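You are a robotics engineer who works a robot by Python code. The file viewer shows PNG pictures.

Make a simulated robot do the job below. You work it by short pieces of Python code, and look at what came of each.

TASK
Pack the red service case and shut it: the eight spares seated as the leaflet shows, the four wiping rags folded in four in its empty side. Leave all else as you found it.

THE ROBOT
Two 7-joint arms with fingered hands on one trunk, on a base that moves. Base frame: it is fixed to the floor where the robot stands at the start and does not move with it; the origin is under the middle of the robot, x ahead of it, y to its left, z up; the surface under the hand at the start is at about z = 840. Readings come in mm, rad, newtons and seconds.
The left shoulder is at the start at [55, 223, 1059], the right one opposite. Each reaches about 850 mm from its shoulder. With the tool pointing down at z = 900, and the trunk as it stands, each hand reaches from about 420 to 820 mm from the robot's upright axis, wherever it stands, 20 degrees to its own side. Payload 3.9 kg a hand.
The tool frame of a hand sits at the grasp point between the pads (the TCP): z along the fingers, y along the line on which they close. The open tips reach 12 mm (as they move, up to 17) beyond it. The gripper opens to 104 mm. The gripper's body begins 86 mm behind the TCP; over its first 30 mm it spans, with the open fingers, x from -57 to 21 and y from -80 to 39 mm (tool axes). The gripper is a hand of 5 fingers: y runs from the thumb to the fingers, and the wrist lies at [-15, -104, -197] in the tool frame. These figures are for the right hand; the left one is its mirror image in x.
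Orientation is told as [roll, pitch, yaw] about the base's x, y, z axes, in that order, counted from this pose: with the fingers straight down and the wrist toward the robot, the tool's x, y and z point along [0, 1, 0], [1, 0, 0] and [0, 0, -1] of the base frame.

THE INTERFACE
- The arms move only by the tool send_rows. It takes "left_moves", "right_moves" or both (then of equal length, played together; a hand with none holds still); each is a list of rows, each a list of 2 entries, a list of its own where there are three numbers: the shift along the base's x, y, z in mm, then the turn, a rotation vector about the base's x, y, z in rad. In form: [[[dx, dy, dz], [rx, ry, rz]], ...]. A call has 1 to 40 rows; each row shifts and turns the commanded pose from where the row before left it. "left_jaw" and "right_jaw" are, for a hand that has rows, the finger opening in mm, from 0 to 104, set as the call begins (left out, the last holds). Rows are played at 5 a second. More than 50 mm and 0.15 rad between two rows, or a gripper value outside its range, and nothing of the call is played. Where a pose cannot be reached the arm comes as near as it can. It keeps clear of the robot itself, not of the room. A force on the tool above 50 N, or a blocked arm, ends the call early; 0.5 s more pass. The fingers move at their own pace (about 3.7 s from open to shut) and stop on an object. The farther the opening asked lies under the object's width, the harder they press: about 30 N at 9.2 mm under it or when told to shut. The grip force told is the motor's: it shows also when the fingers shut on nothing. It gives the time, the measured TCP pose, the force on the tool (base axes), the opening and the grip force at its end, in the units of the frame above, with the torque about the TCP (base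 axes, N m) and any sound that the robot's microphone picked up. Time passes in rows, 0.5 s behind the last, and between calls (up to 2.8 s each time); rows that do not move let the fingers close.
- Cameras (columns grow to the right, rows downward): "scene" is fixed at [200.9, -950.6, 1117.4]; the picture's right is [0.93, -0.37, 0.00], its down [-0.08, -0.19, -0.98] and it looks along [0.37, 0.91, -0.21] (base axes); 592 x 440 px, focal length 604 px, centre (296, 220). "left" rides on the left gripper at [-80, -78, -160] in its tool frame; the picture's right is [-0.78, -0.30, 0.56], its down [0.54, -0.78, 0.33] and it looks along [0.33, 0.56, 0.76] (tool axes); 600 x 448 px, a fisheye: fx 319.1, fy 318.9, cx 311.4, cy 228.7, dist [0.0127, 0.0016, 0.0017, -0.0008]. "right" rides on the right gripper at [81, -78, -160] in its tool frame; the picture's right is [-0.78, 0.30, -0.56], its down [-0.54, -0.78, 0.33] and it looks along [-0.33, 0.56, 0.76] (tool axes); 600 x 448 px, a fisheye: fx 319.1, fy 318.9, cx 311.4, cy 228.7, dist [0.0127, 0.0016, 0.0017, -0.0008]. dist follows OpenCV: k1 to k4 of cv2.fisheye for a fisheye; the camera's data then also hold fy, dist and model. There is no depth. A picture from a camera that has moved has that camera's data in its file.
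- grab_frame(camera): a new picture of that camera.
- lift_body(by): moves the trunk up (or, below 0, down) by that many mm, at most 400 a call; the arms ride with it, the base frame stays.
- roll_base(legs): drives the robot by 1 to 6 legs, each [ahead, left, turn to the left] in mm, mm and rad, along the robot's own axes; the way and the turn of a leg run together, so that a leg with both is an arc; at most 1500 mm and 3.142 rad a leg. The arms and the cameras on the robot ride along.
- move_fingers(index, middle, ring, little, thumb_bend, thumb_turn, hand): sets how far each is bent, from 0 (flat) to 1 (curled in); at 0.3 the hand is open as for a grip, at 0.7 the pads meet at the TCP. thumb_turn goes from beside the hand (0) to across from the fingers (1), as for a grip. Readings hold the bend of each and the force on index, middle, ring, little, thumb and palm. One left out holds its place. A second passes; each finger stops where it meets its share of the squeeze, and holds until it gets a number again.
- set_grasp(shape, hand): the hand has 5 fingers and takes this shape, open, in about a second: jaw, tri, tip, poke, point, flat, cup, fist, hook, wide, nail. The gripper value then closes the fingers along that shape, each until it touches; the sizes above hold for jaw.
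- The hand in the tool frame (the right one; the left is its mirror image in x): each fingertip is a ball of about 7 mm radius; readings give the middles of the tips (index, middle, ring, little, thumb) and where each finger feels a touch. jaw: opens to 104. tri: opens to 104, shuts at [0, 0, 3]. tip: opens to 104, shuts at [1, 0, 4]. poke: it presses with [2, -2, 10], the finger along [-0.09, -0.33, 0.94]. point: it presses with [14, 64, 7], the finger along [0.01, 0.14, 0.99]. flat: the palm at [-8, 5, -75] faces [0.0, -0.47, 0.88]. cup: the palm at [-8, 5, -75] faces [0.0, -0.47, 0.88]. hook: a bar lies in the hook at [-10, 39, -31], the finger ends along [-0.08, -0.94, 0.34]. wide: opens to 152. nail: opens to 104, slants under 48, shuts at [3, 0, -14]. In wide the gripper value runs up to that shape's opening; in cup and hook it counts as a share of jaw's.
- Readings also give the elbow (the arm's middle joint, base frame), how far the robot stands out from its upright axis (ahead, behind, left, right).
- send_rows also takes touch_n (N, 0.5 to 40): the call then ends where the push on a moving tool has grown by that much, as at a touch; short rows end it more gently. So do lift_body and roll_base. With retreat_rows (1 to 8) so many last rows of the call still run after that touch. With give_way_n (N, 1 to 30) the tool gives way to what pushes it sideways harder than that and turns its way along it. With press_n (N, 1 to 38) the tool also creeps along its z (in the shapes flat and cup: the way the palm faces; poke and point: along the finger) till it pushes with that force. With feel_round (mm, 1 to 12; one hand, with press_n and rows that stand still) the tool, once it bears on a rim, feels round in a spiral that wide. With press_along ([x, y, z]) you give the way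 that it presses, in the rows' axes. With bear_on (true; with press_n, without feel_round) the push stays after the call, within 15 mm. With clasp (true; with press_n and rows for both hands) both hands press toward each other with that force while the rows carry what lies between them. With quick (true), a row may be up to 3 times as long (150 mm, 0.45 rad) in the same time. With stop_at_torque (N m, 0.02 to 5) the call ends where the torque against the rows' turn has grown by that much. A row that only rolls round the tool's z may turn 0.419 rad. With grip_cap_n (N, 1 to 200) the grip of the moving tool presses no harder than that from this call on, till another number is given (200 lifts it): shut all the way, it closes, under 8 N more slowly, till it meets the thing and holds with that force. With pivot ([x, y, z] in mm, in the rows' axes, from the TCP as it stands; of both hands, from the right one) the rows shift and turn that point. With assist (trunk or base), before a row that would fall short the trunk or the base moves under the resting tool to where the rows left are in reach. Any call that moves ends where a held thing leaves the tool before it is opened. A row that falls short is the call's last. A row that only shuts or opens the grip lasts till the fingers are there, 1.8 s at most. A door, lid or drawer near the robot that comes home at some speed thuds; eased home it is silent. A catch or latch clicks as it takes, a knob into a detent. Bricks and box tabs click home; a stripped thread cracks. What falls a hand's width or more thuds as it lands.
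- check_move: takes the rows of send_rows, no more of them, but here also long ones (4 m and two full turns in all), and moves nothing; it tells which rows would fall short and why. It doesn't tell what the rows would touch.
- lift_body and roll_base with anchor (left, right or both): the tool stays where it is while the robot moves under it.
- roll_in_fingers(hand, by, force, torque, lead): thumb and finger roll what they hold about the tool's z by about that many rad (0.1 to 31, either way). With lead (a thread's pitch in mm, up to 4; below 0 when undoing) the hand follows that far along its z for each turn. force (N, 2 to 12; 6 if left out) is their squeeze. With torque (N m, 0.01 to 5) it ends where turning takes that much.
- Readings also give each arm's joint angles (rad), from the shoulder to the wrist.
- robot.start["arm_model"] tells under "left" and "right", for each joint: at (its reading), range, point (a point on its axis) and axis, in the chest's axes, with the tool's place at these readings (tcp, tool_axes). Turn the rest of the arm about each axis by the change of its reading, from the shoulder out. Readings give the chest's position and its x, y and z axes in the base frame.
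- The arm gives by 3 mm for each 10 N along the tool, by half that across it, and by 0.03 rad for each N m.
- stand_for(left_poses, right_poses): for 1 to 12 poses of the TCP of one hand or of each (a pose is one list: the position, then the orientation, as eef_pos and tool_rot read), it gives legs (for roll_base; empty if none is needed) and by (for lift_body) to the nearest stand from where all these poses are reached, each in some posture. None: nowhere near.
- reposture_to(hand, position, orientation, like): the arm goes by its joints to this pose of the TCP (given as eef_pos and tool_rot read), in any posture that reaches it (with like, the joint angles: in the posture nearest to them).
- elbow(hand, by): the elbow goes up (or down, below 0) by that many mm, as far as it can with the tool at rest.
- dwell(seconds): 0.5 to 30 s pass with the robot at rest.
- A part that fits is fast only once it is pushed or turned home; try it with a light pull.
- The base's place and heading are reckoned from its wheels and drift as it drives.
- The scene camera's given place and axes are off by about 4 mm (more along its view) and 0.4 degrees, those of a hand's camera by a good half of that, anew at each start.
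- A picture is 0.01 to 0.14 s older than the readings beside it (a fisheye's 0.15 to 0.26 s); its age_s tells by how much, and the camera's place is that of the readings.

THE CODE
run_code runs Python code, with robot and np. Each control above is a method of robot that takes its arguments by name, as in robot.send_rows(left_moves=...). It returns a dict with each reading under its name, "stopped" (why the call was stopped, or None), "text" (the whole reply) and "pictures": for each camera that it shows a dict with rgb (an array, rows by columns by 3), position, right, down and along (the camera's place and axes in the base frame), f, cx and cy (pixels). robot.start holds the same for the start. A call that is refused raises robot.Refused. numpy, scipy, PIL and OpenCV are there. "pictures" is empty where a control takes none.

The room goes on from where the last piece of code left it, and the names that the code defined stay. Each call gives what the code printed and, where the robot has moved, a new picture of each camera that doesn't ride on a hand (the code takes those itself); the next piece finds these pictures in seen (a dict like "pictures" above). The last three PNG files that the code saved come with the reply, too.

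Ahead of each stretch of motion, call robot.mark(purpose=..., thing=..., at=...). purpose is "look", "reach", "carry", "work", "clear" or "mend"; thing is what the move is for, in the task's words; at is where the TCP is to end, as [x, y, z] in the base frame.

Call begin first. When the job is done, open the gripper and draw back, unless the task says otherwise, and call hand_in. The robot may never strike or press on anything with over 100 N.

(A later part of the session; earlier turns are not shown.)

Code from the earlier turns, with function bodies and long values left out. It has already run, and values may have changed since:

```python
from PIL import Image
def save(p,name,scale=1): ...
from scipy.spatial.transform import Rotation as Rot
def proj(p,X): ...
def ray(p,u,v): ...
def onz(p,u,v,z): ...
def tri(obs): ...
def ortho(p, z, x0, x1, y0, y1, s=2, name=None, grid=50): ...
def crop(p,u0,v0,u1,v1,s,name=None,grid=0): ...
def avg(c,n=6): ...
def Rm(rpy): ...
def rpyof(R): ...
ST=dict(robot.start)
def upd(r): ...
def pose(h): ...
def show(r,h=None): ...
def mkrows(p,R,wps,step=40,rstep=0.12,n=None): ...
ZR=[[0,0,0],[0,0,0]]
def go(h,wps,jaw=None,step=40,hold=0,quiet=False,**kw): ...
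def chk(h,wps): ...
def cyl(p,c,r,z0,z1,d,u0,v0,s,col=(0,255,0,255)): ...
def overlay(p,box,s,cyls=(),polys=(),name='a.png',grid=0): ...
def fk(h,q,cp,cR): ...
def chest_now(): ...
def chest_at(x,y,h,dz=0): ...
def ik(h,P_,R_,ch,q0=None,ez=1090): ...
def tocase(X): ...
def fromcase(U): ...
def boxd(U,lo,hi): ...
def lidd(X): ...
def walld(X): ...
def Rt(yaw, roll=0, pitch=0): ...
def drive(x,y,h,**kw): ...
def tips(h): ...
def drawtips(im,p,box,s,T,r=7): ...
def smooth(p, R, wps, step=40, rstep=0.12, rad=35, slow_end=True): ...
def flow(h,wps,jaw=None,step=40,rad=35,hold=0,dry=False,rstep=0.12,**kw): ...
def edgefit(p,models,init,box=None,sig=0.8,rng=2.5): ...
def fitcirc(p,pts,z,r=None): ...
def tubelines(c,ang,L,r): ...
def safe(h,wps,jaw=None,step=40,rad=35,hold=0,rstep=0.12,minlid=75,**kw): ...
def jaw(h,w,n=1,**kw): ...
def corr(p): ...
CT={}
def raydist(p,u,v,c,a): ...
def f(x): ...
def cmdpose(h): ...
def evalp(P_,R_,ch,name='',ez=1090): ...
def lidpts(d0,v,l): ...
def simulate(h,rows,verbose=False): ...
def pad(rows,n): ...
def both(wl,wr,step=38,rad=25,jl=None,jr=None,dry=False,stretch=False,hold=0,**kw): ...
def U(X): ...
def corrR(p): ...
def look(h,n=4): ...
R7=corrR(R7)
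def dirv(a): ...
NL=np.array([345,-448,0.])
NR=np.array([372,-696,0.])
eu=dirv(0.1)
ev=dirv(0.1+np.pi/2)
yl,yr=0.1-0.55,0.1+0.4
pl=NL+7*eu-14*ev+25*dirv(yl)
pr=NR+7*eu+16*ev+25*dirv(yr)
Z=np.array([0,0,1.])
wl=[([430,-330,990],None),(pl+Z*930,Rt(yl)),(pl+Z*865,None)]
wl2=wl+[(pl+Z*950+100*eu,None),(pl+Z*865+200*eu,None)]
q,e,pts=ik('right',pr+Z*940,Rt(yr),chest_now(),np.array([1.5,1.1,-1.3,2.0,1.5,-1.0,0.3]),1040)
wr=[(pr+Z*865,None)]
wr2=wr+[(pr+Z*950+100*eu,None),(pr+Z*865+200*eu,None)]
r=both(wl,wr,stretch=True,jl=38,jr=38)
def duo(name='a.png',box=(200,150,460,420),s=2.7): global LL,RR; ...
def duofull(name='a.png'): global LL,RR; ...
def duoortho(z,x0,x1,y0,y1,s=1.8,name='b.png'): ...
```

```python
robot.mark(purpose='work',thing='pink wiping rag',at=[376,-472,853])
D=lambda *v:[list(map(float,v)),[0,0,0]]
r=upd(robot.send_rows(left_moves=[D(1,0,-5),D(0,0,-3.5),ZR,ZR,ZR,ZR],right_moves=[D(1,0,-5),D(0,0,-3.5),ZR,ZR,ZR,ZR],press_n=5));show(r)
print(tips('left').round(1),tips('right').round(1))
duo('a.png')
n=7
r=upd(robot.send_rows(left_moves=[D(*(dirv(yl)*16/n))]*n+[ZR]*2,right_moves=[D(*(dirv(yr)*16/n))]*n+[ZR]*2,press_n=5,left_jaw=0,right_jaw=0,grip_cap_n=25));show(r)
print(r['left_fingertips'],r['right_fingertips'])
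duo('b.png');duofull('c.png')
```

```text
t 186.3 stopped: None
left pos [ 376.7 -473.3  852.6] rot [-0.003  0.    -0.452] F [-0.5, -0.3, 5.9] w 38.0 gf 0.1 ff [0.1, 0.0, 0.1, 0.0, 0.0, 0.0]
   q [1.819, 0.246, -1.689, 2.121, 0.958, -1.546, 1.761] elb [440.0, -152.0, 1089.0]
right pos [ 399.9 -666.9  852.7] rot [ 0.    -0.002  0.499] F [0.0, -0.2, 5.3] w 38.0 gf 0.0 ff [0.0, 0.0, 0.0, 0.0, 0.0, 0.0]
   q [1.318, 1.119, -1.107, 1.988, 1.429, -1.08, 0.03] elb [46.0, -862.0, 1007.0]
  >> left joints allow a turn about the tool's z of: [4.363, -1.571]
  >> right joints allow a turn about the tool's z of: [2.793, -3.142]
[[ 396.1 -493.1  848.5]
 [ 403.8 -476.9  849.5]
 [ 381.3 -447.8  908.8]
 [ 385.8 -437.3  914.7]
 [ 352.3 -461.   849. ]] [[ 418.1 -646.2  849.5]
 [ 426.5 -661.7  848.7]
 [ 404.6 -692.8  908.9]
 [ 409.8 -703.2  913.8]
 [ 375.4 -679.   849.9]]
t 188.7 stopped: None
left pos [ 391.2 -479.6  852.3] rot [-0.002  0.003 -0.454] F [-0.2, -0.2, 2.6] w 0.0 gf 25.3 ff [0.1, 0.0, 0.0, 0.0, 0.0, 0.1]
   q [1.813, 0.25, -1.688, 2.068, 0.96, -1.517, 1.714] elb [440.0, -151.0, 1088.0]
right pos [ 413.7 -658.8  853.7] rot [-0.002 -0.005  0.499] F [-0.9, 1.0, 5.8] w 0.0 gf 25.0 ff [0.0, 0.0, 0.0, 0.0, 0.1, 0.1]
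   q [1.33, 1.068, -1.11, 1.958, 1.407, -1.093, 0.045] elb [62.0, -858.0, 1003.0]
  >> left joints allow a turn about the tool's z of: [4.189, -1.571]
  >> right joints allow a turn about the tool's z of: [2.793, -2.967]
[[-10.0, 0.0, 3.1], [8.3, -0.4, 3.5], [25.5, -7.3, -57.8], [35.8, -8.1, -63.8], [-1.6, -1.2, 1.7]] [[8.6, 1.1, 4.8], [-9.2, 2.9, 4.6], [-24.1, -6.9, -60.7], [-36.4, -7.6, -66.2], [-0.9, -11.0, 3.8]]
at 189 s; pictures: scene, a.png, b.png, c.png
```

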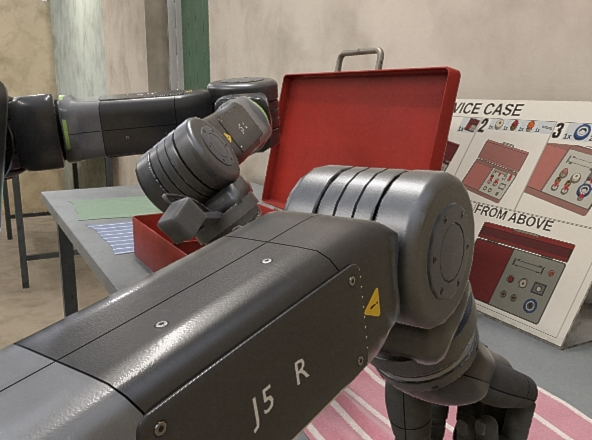

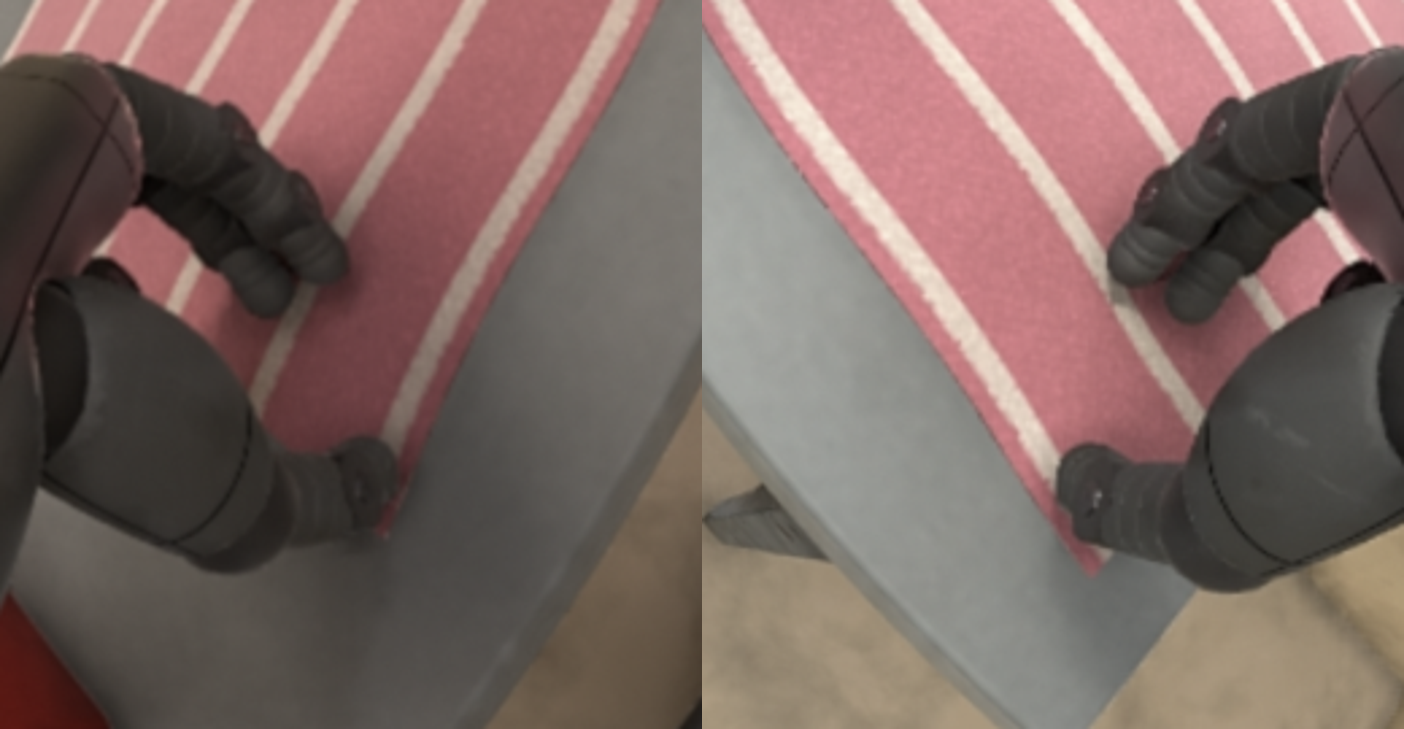

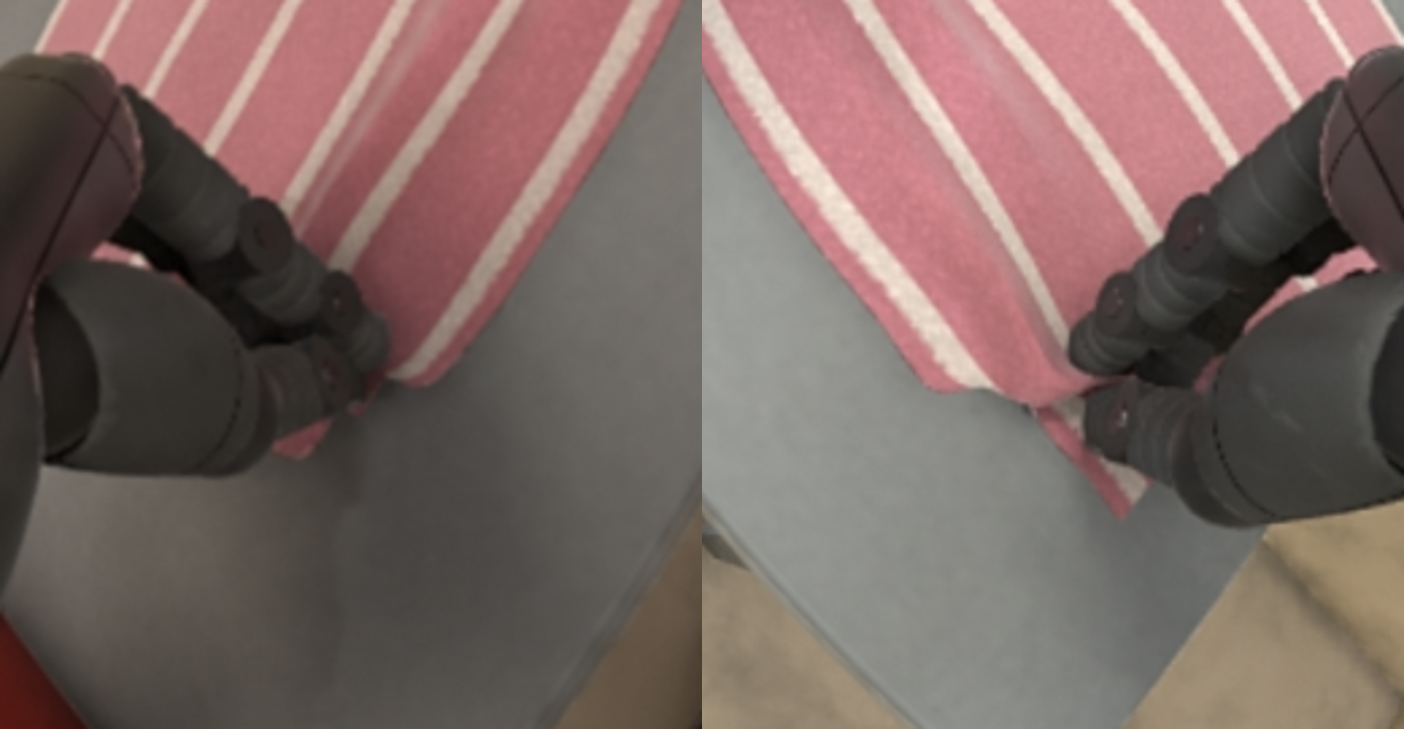

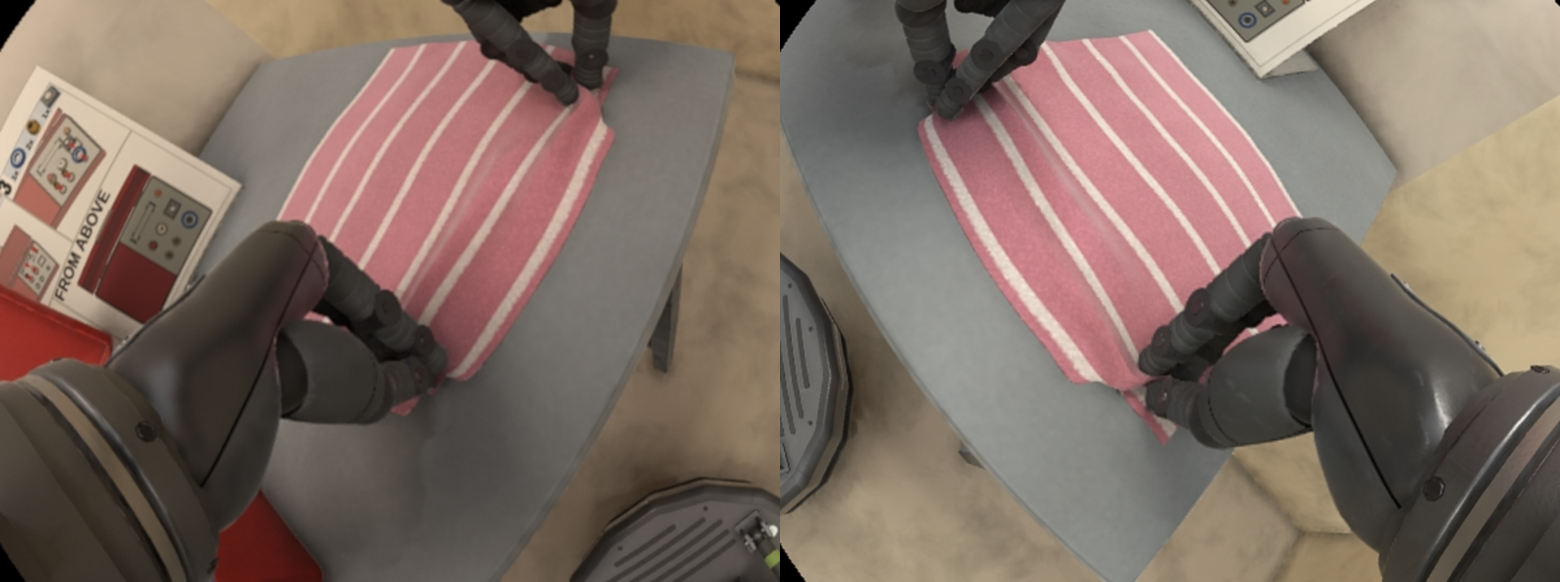

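```python
look('left',1);look('right',1);pl0,Rl=pose('left');pr0,Rr=pose('right');print(pl0,pr0)
r=both([(pl0+Z*45+10*eu,None)],[(pr0+Z*45+10*eu,None)],step=15)
print(r['left_fingertips'],r['right_fingertips'])
duo('b.png');duofull('c.png')
```

```text
[ 391.31 -480.02  852.13] [ 413.92 -659.42  853.77]
t 190.1 stopped: None
left pos [ 400.6 -479.   895.8] rot [-0.002  0.004 -0.452] F [0.1, -0.1, 0.1] w 0.0 gf 8.1 ff [0.1, 0.1, 0.1, 0.0, 0.0, 0.0]
   q [1.878, 0.272, -1.602, 2.051, 1.063, -1.546, 1.641] elb [438.0, -142.0, 1110.0]
right pos [ 423.7 -659.1  896. ] rot [ 0.    -0.002  0.499] F [0.1, 0.1, -0.8] w 0.0 gf 25.0 ff [0.1, 0.1, 0.0, 0.0, 0.0, 0.1]
   q [1.415, 1.028, -1.068, 1.918, 1.466, -1.197, 0.049] elb [78.0, -855.0, 1014.0]
  >> left joints allow a turn about the tool's z of: [4.014, -1.745]
  >> right joints allow a turn about the tool's z of: [3.142, -2.967]
[[-8.6, 3.8, 4.3], [8.5, 0.4, 4.2], [25.0, -7.3, -59.4], [36.9, -7.7, -65.3], [-0.8, -2.9, 3.2]] [[8.5, 0.4, 4.6], [-8.1, 2.5, 3.7], [-25.0, -4.0, -64.9], [-36.9, -5.3, -70.2], [-2.3, -10.1, 4.1]]
at 190 s; pictures: scene, b.png, c.png
```

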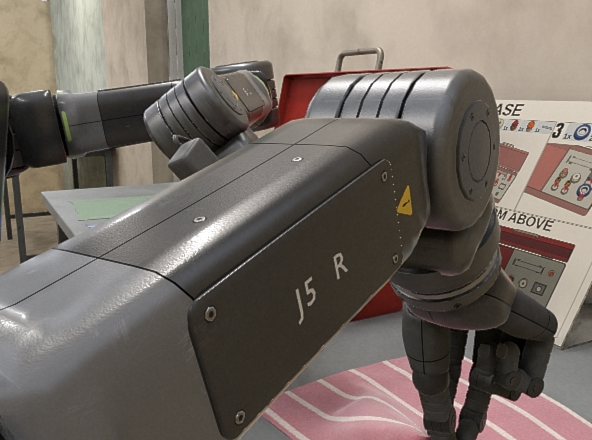

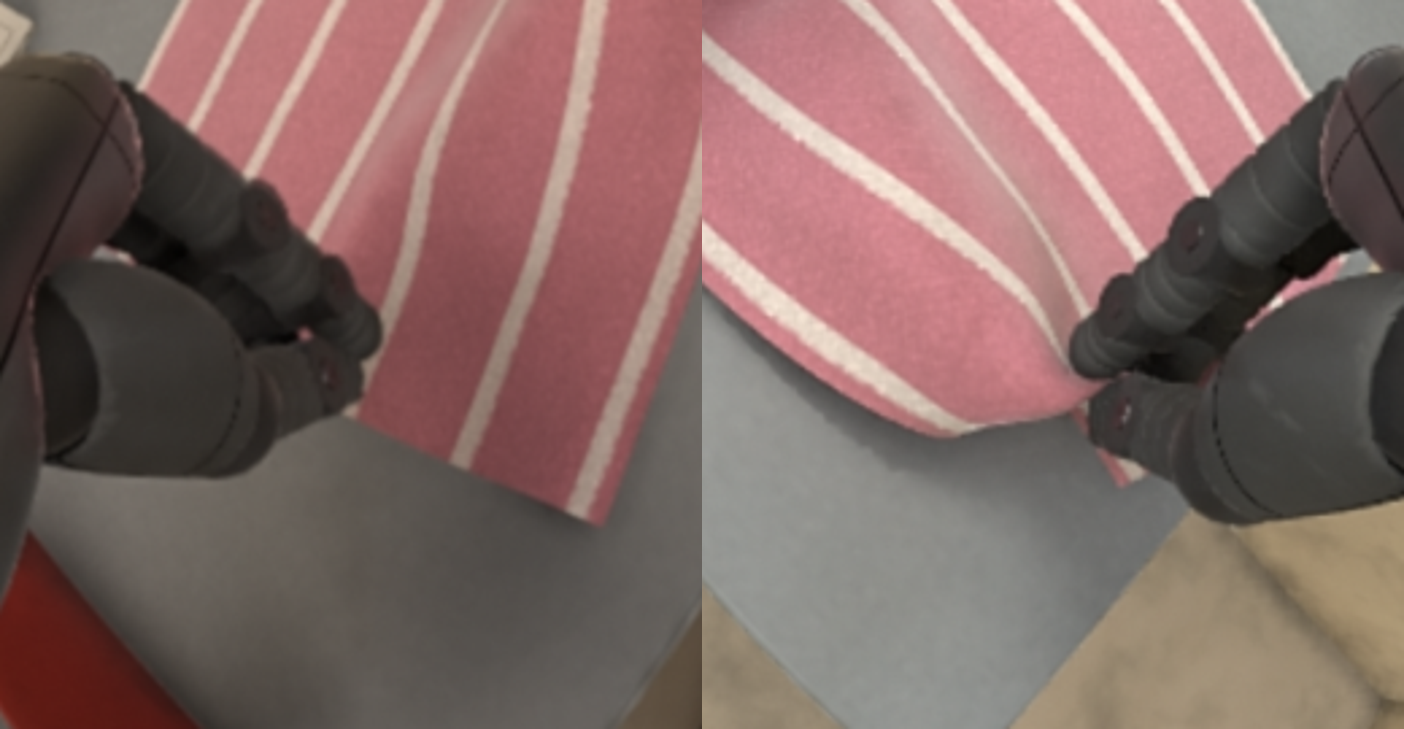

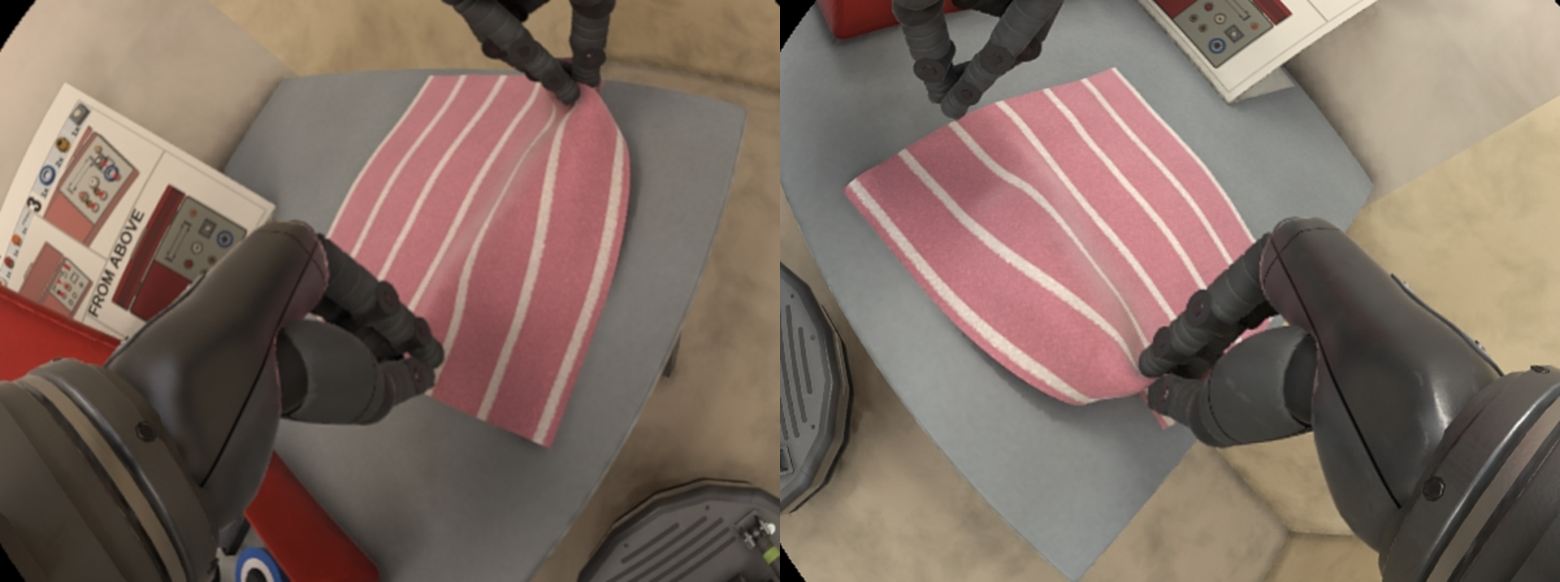

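```python
robot.mark(purpose='mend',thing='pink wiping rag',at=[378,-490,853])
a=onz(LL,421,343.5,841.5);b=onz(RR,50.5,145,841.5);print(a,b,onz(LL,332,304,841.5),onz(LL,455,215,841.5))
duoortho(841.5,300,680,-750,-380)
r=upd(robot.set_grasp(shape='jaw',hand='left'));print(r['left_fingertips'])
```

```text
[ 340.07537874 -483.58471073  841.5       ] [ 339.26396387 -481.72444844  841.5       ] [ 414.09319445 -462.92636594  841.5       ] [ 372.95120953 -569.5472091   841.5       ]
[[-7.2, 52.8, 5.2], [11.1, 54.9, 6.2], [27.5, 50.1, 2.0], [44.2, 47.0, -13.3], [-0.9, -56.1, 3.1]]
at 191 s; pictures: scene, b.png
```

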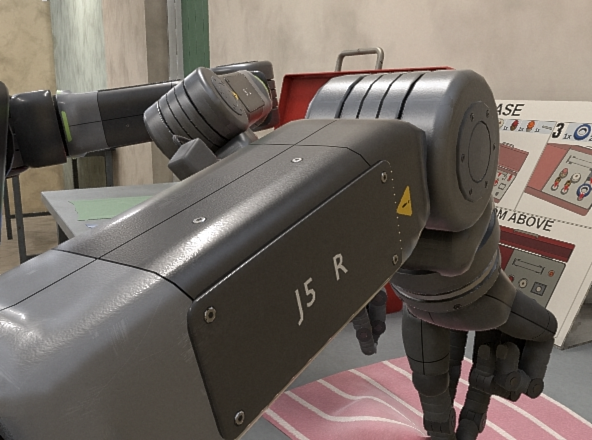

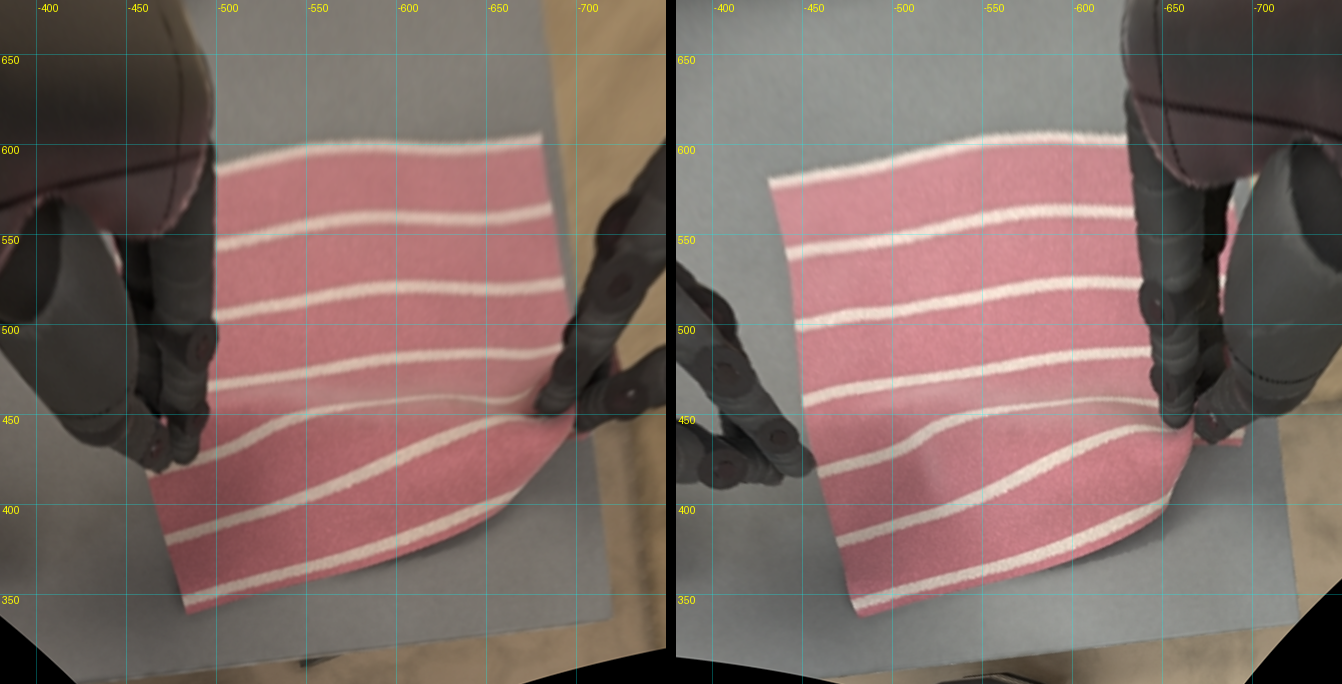

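```python
look('left',1);yl=-0.3
pl=np.array([340,-483,0])+9*dirv(0.27)+14*dirv(-1.3)+29*dirv(yl);print(pl)
r=safe('left',[(pl+Z*875,Rt(yl)),(pl+Z*860,None)],jaw=44,step=6,hold=3)
r=upd(robot.send_rows(left_moves=[D(0,0,-4),ZR,ZR,ZR,ZR],press_n=5));show(r,'left');print(tips('left').round(1))
n=8
r=upd(robot.send_rows(left_moves=[D(*(dirv(yl)*16/n))]*n+[ZR]*2,press_n=5,left_jaw=0,grip_cap_n=25));show(r,'left')
print(r['left_fingertips'])
duo('b.png');duofull('c.png')
```

```text
[ 380.12367985 -502.65931766    0.        ]
t 193.8 stopped: None
left pos [ 380.7 -502.7  860. ] rot [ 0.002 -0.005 -0.304] F [0.0, -0.1, 0.4] w 43.8 gf 0.1 ff [0.0, 0.0, 0.1, 0.1, 0.0, 0.1]
   q [1.833, 0.115, -1.67, 1.988, 1.007, -1.644, 1.869] elb [432.0, -194.0, 1093.0]
  >> left joints allow a turn about the tool's z of: [4.363, -1.571]
t 195.0 stopped: None
left pos [ 380.7 -502.7  852.5] rot [ 0.002 -0.005 -0.304] F [0.0, 0.1, 5.5] w 43.8 gf 0.0 ff [0.1, 0.0, 0.0, 0.0, 0.0, 0.0]
   q [1.817, 0.115, -1.682, 1.986, 0.99, -1.637, 1.874] elb [433.0, -194.0, 1088.0]
  >> left joints allow a turn about the tool's z of: [4.363, -1.396]
[[ 406.  -516.9  848.6]
 [ 412.2 -501.   848.9]
 [ 418.  -485.5  853.1]
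 [ 423.3 -472.2  864.8]
 [ 352.6 -493.8  849.4]]
t 197.4 stopped: None
left pos [ 395.8 -507.8  853.3] rot [ 0.    -0.005 -0.297] F [-0.1, 0.5, 5.8] w 0.0 gf 25.4 ff [0.1, 0.1, 0.0, 0.0, 0.1, 0.0]
   q [1.815, 0.122, -1.679, 1.939, 0.986, -1.614, 1.834] elb [433.0, -192.0, 1087.0]
  >> left joints allow a turn about the tool's z of: [4.189, -1.571]
[[-7.1, 2.7, 3.5], [8.5, 1.6, 4.7], [27.5, 0.7, -0.1], [41.2, 2.0, -12.8], [-0.3, -9.5, 3.1]]
at 198 s; pictures: scene, b.png, c.png
```

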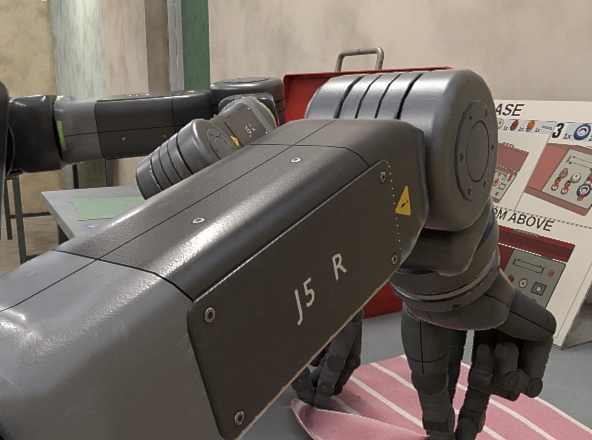

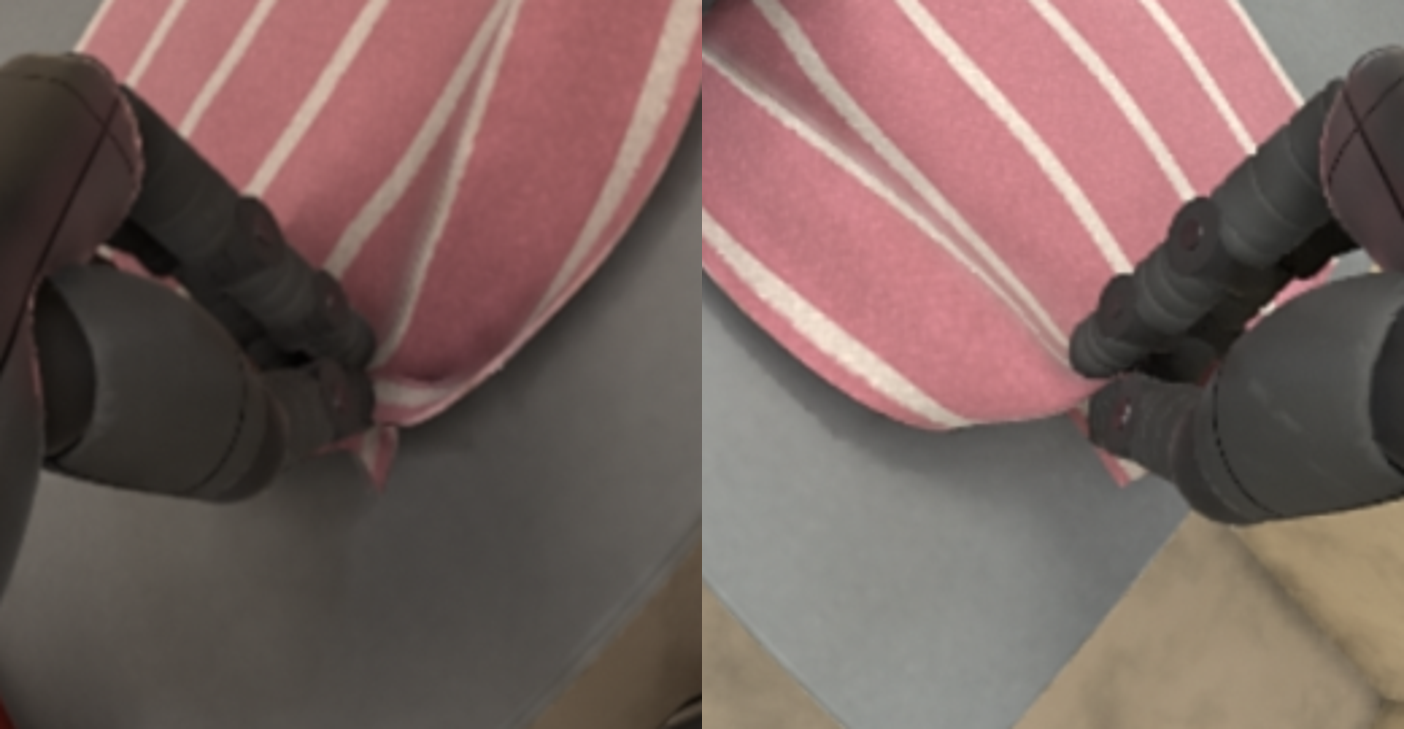

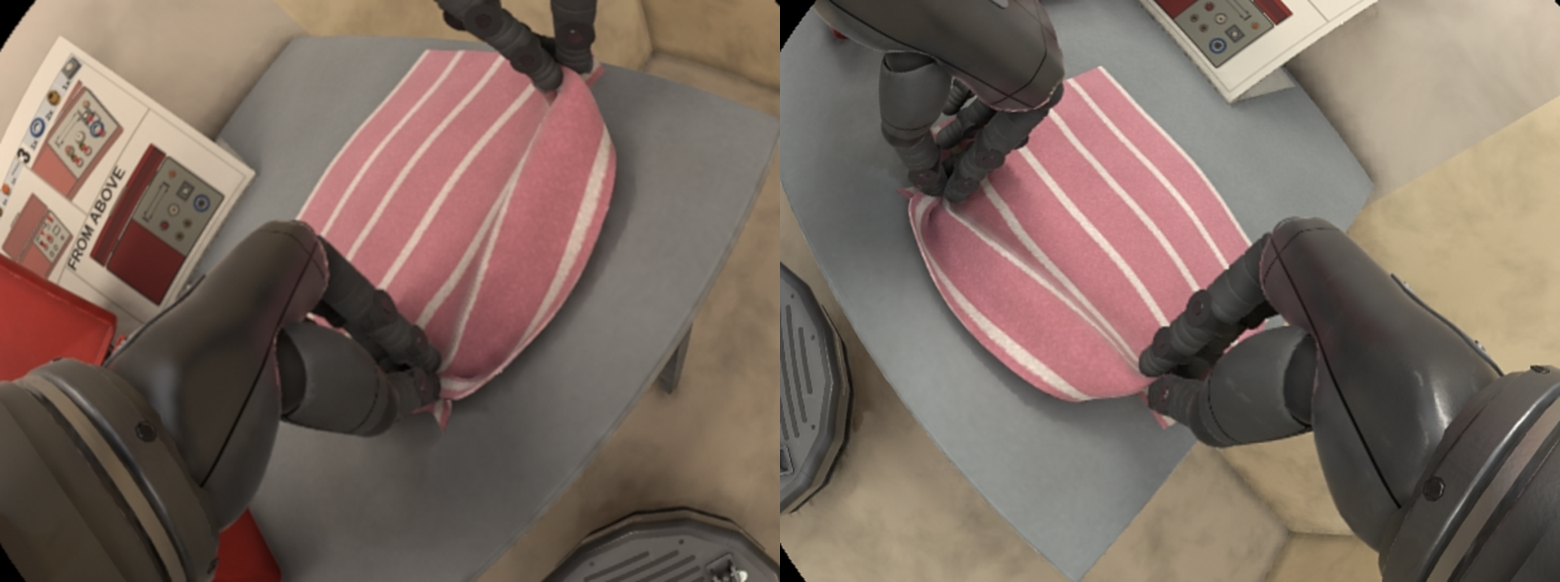

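```python
look('left',1);look('right',1)
FC=np.array([596,-556,0.]);eu=dirv(0.1);ev=dirv(0.1+np.pi/2)
def about(axis,ang,R): return Rot.from_rotvec(np.array(axis)*ang).as_matrix()@R
Rl=Rt(-0.35);Rr=Rt(0.5)
robot.mark(purpose='work',thing='pink wiping rag',at=[545,-466,870])
wl=[(FC-175*eu+80*ev+Z*895,Rl),(FC-118*eu+94*ev+Z*938,about(ev,0.25,Rl))]
wr=[(FC-165*eu-94*ev+Z*905,Rr),(FC-118*eu-94*ev+Z*938,about(ev,0.25,Rr))]
r=both(wl,wr,step=16,stretch=True)
duofull('c.png')
```

```text
t 199.7 stopped: None
left pos [ 468.9 -476.1  937.2] rot [-0.119  0.222 -0.368] F [0.6, -7.2, -0.1] w 0.0 gf 25.0 ff [0.1, 0.1, 0.0, 0.0, 0.0, 0.0]
   q [1.88, 0.349, -1.473, 1.724, 1.349, -1.491, 1.36] elb [440.0, -117.0, 1110.0]
right pos [ 488.3 -658.   938.2] rot [0.103 0.227 0.511] F [-0.8, 6.6, -0.6] w 0.0 gf 24.8 ff [0.0, 0.1, 0.0, 0.0, 0.0, 0.0]
   q [1.635, 0.684, -1.117, 1.414, 1.559, -1.538, -0.051] elb [184.0, -805.0, 1045.0]
  >> left joints allow a turn about the tool's z of: [2.618, -1.745]
  >> right joints allow a turn about the tool's z of: [2.618, -1.047]
at 200 s; pictures: scene, c.png
```

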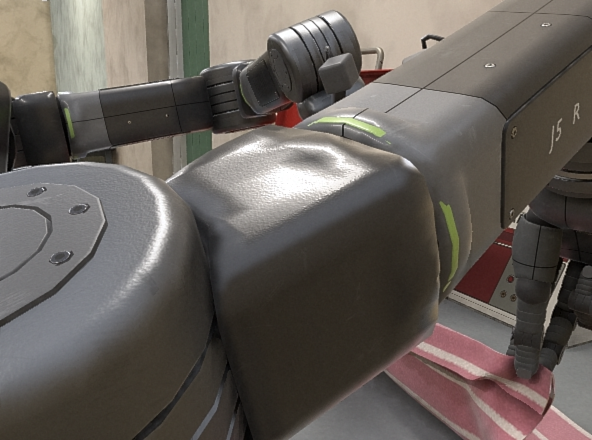

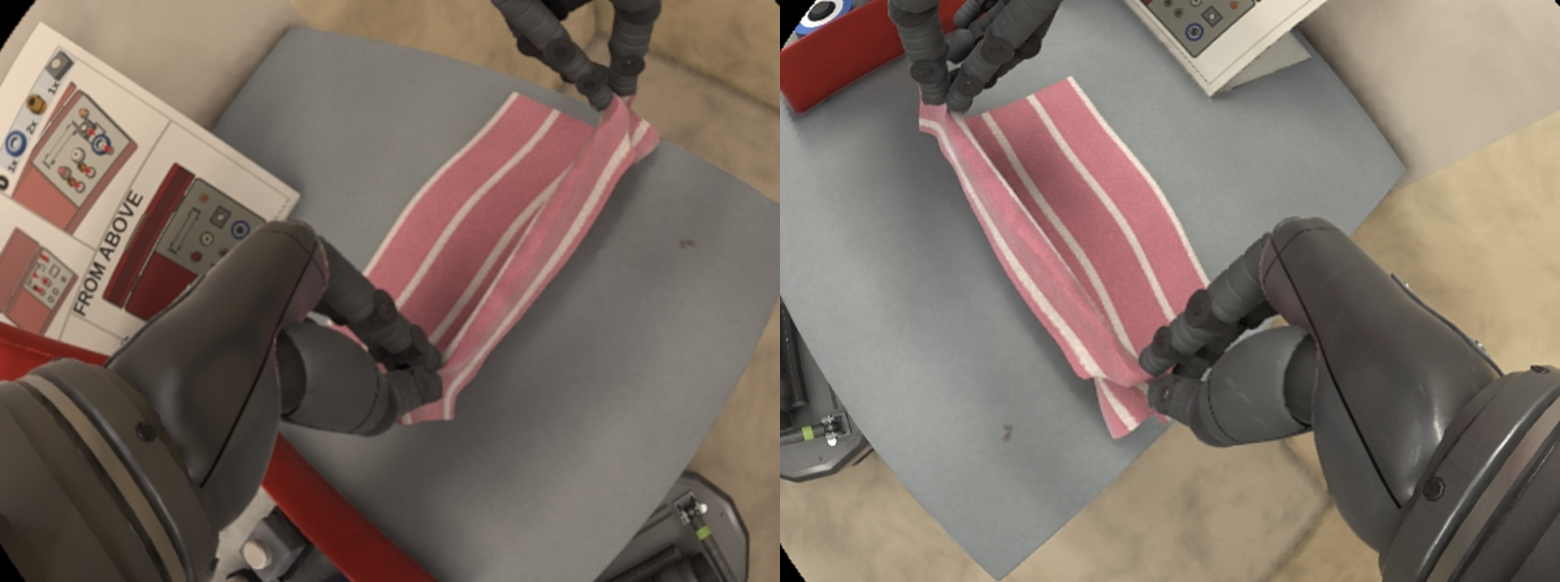

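```python
duoortho(841.5,400,680,-750,-380)
duo('a.png',box=(200,30,560,400),s=2.1)
```

```text
at 200 s; pictures: b.png, a.png
```

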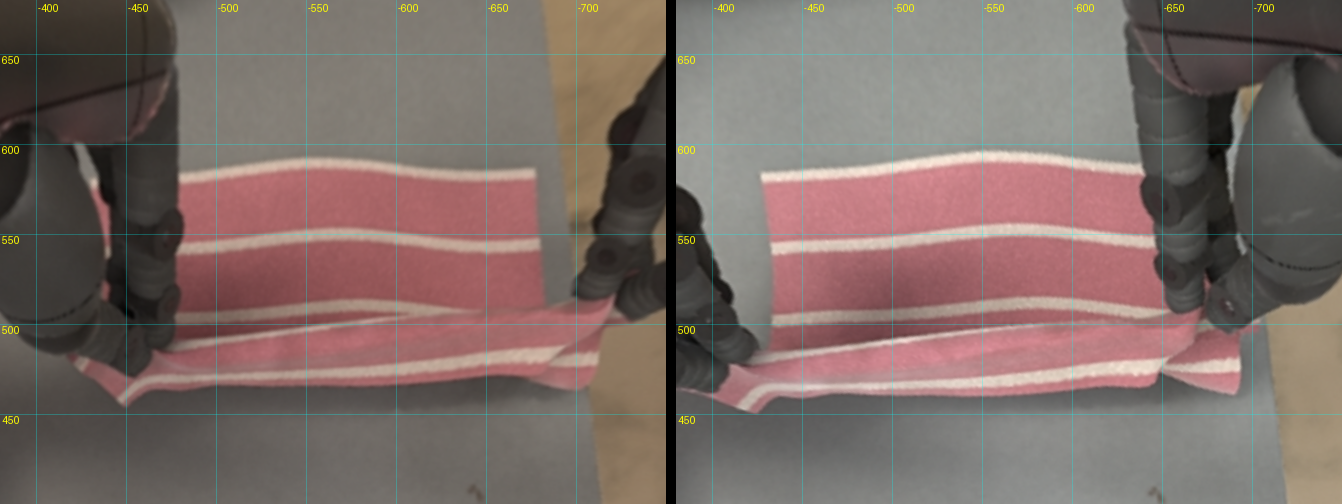

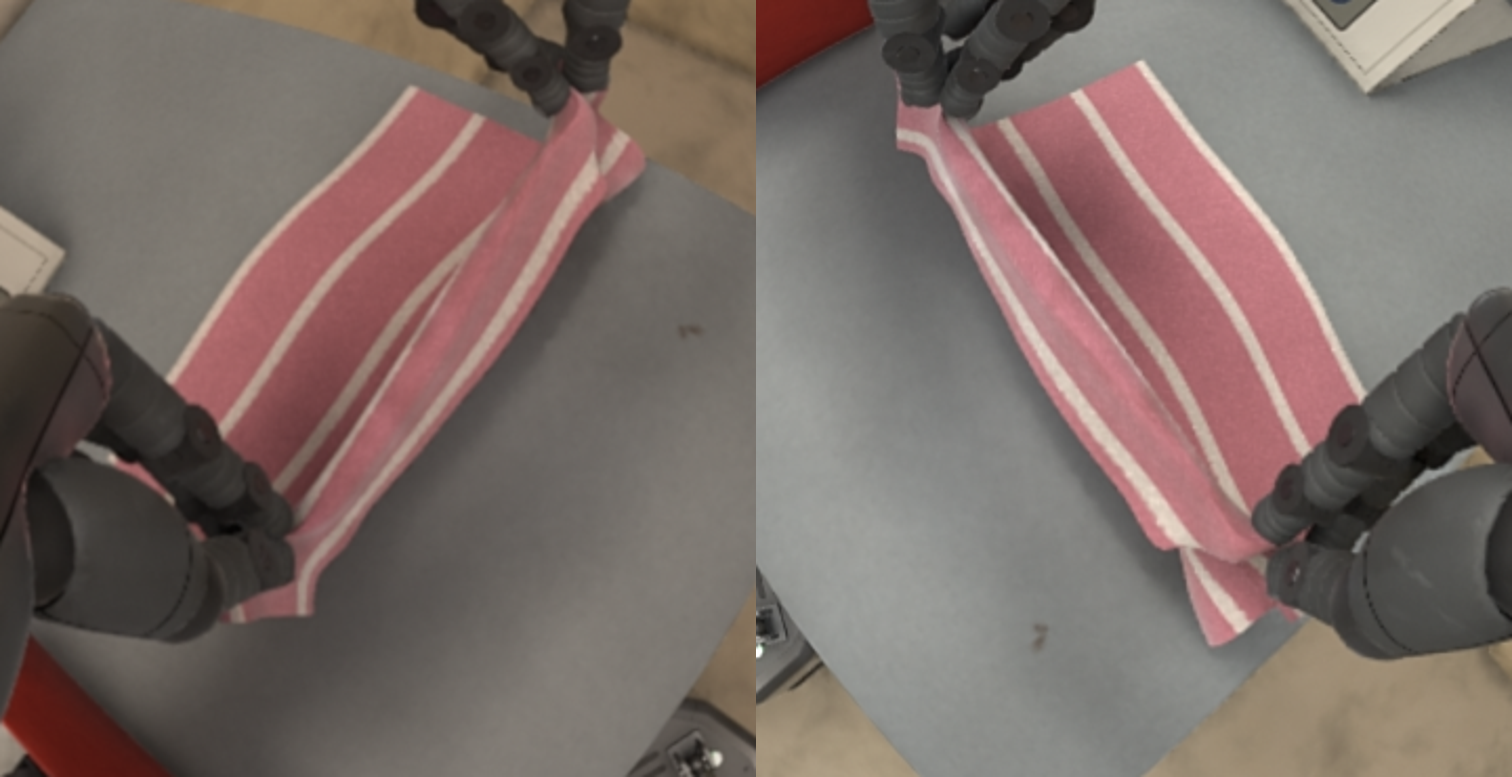

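```python
look('left',1);look('right',1)
FC=np.array([587,-553,0.]);eu=dirv(0.05);ev=dirv(0.05+np.pi/2)
wl=[(FC-75*eu+86*ev+Z*912,about(ev,0.45,Rl)),(FC-38*eu+87*ev+Z*875,about(ev,0.55,Rl))]
wr=[(FC-75*eu-88*ev+Z*912,about(ev,0.45,Rr)),(FC-38*eu-87*ev+Z*875,about(ev,0.55,Rr))]
if both(wl,wr,step=16,stretch=True,dry=True):
    r=both(wl,wr,step=16,stretch=True)
    duofull('c.png');duo('a.png',box=(200,30,560,400),s=2.1)
```

```text
7 rows ok
sim gaps: arm-lid 69 cam-lid 195 hand-lid 75 wall 288; end elbow [ 444. -137. 1058.] [ 1.72  0.29 -1.45  1.22  1.54 -1.44  0.93]
sim gaps: arm-lid 343 cam-lid 276 hand-lid 275 wall 304; end elbow [ 284. -685. 1054.] [ 1.69  0.21 -1.24  0.55  1.54 -1.66 -0.38]
t 201.6 stopped: None
left pos [ 545.1 -466.1  874.6] rot [-0.236  0.501 -0.414] F [-0.1, -3.0, -0.4] w 0.0 gf 24.9 ff [0.1, 0.1, 0.1, 0.0, 0.0, 0.0]
   q [1.71, 0.302, -1.435, 1.236, 1.527, -1.443, 0.935] elb [443.0, -134.0, 1058.0]
right pos [ 553.7 -643.2  874.6] rot [0.258 0.494 0.566] F [-0.2, 3.1, -0.2] w 0.0 gf 24.5 ff [0.0, 0.0, 0.0, 0.0, 0.0, 0.0]
   q [1.688, 0.216, -1.227, 0.565, 1.527, -1.67, -0.367] elb [281.0, -687.0, 1054.0]
  >> left joints allow a turn about the tool's z of: [1.571, -1.222]
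  >> right joints allow a turn about the tool's z of: [1.745, -0.175]
at 202 s; pictures: scene, c.png, a.png
```

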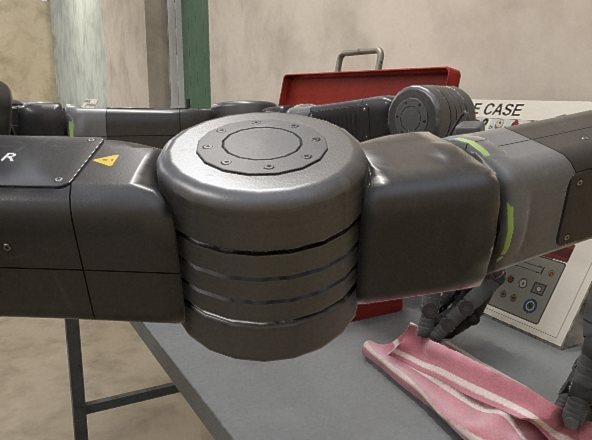

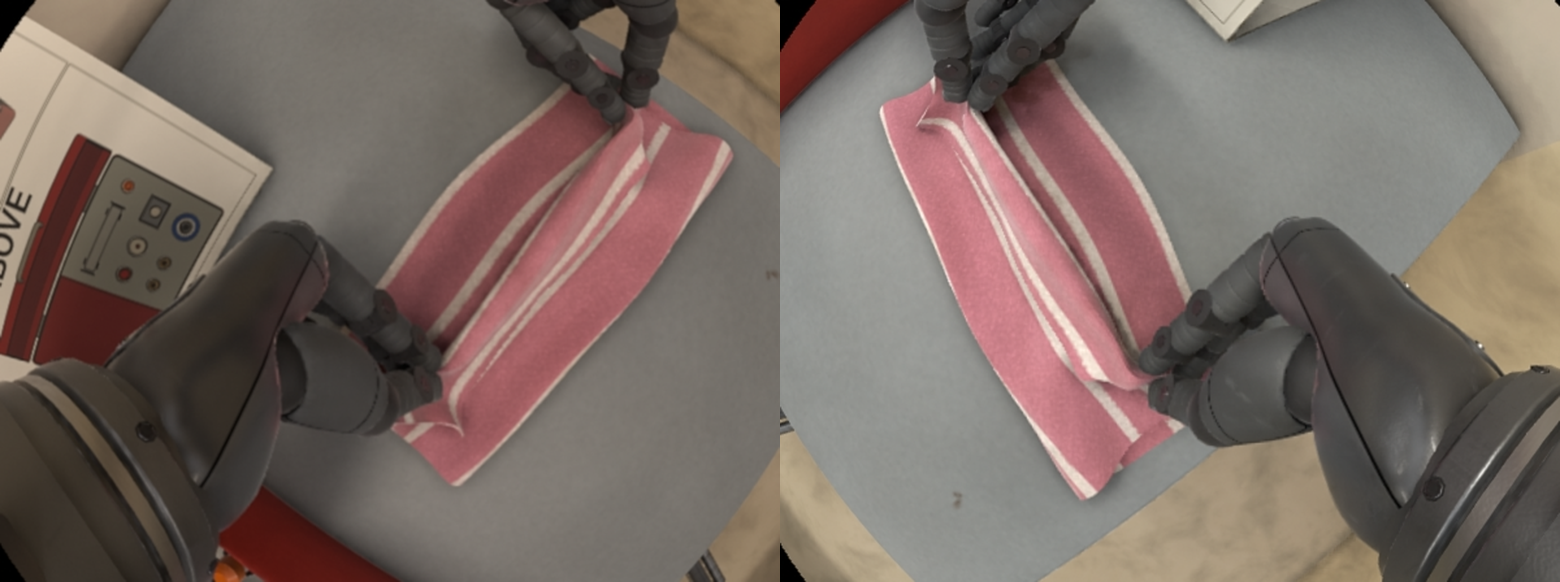

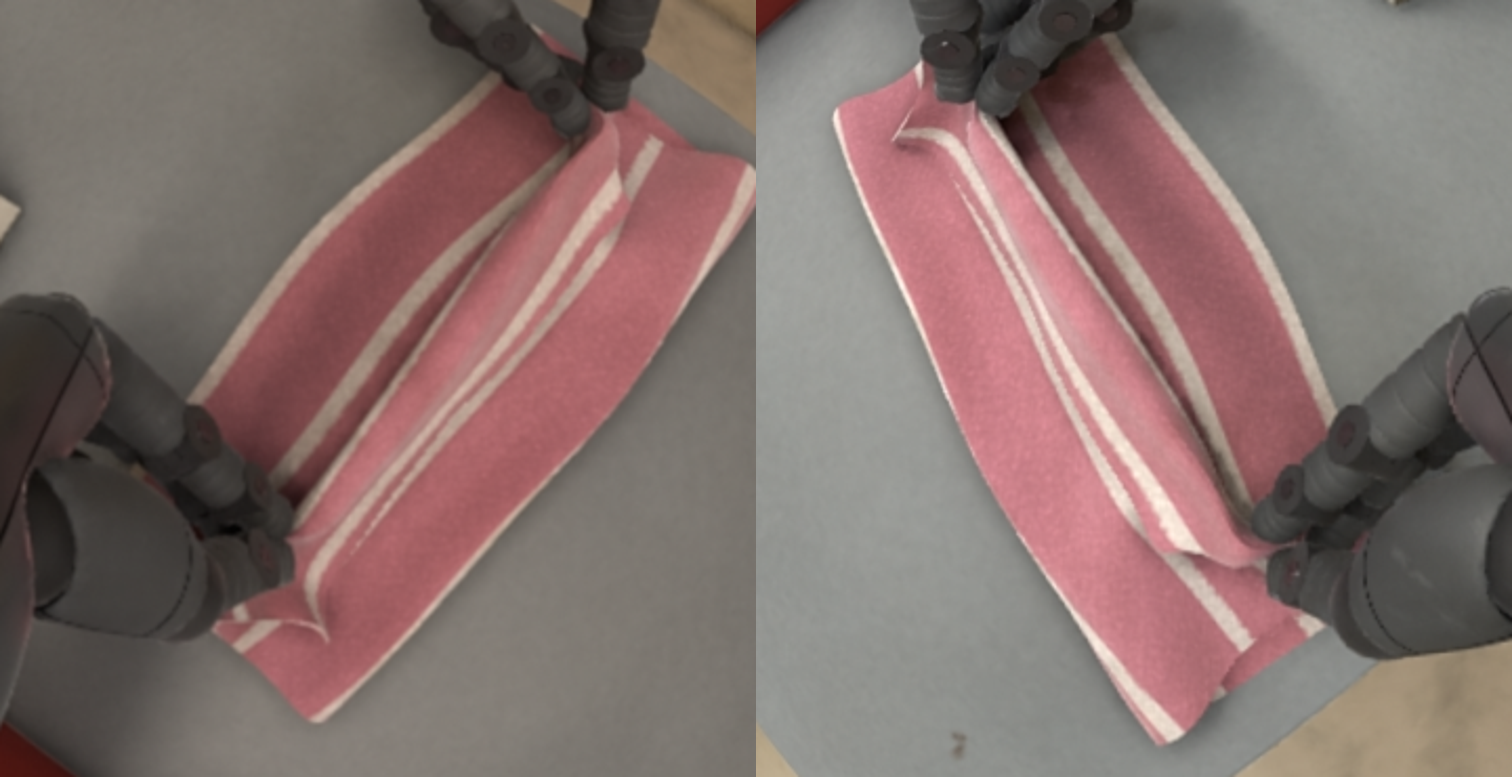

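```python
duofull('a.png')
print(pose('left'),pose('right'))
```

```text
(array([ 544.66, -466.14,  874.6 ]), array([[ 0.2882916 ,  0.80310109, -0.52145622],
       [ 0.93586571, -0.35153812, -0.02400666],
       [-0.20259151, -0.48109208, -0.85294026]])) (array([ 553.92, -643.63,  874.82]), array([[-0.41498729,  0.74372936, -0.5240727 ],
       [ 0.88194847,  0.47033135, -0.03090827],
       [ 0.22350043, -0.47503165, -0.8511125 ]]))
at 202 s; pictures: a.png
```

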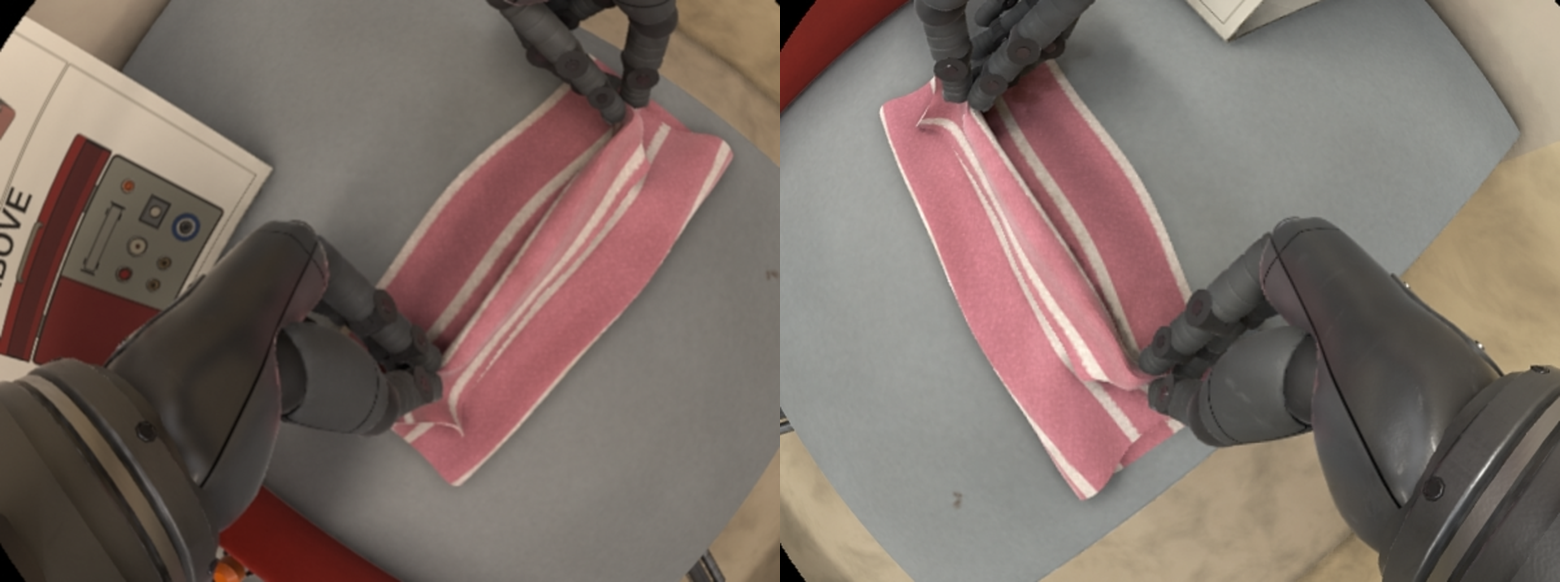

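```python
duoortho(860,400,680,-740,-380,s=2.0,name='b.png')
crop(LL,250,30,580,400,3,'c.png')
```

```text
at 202 s; pictures: b.png, c.png
```

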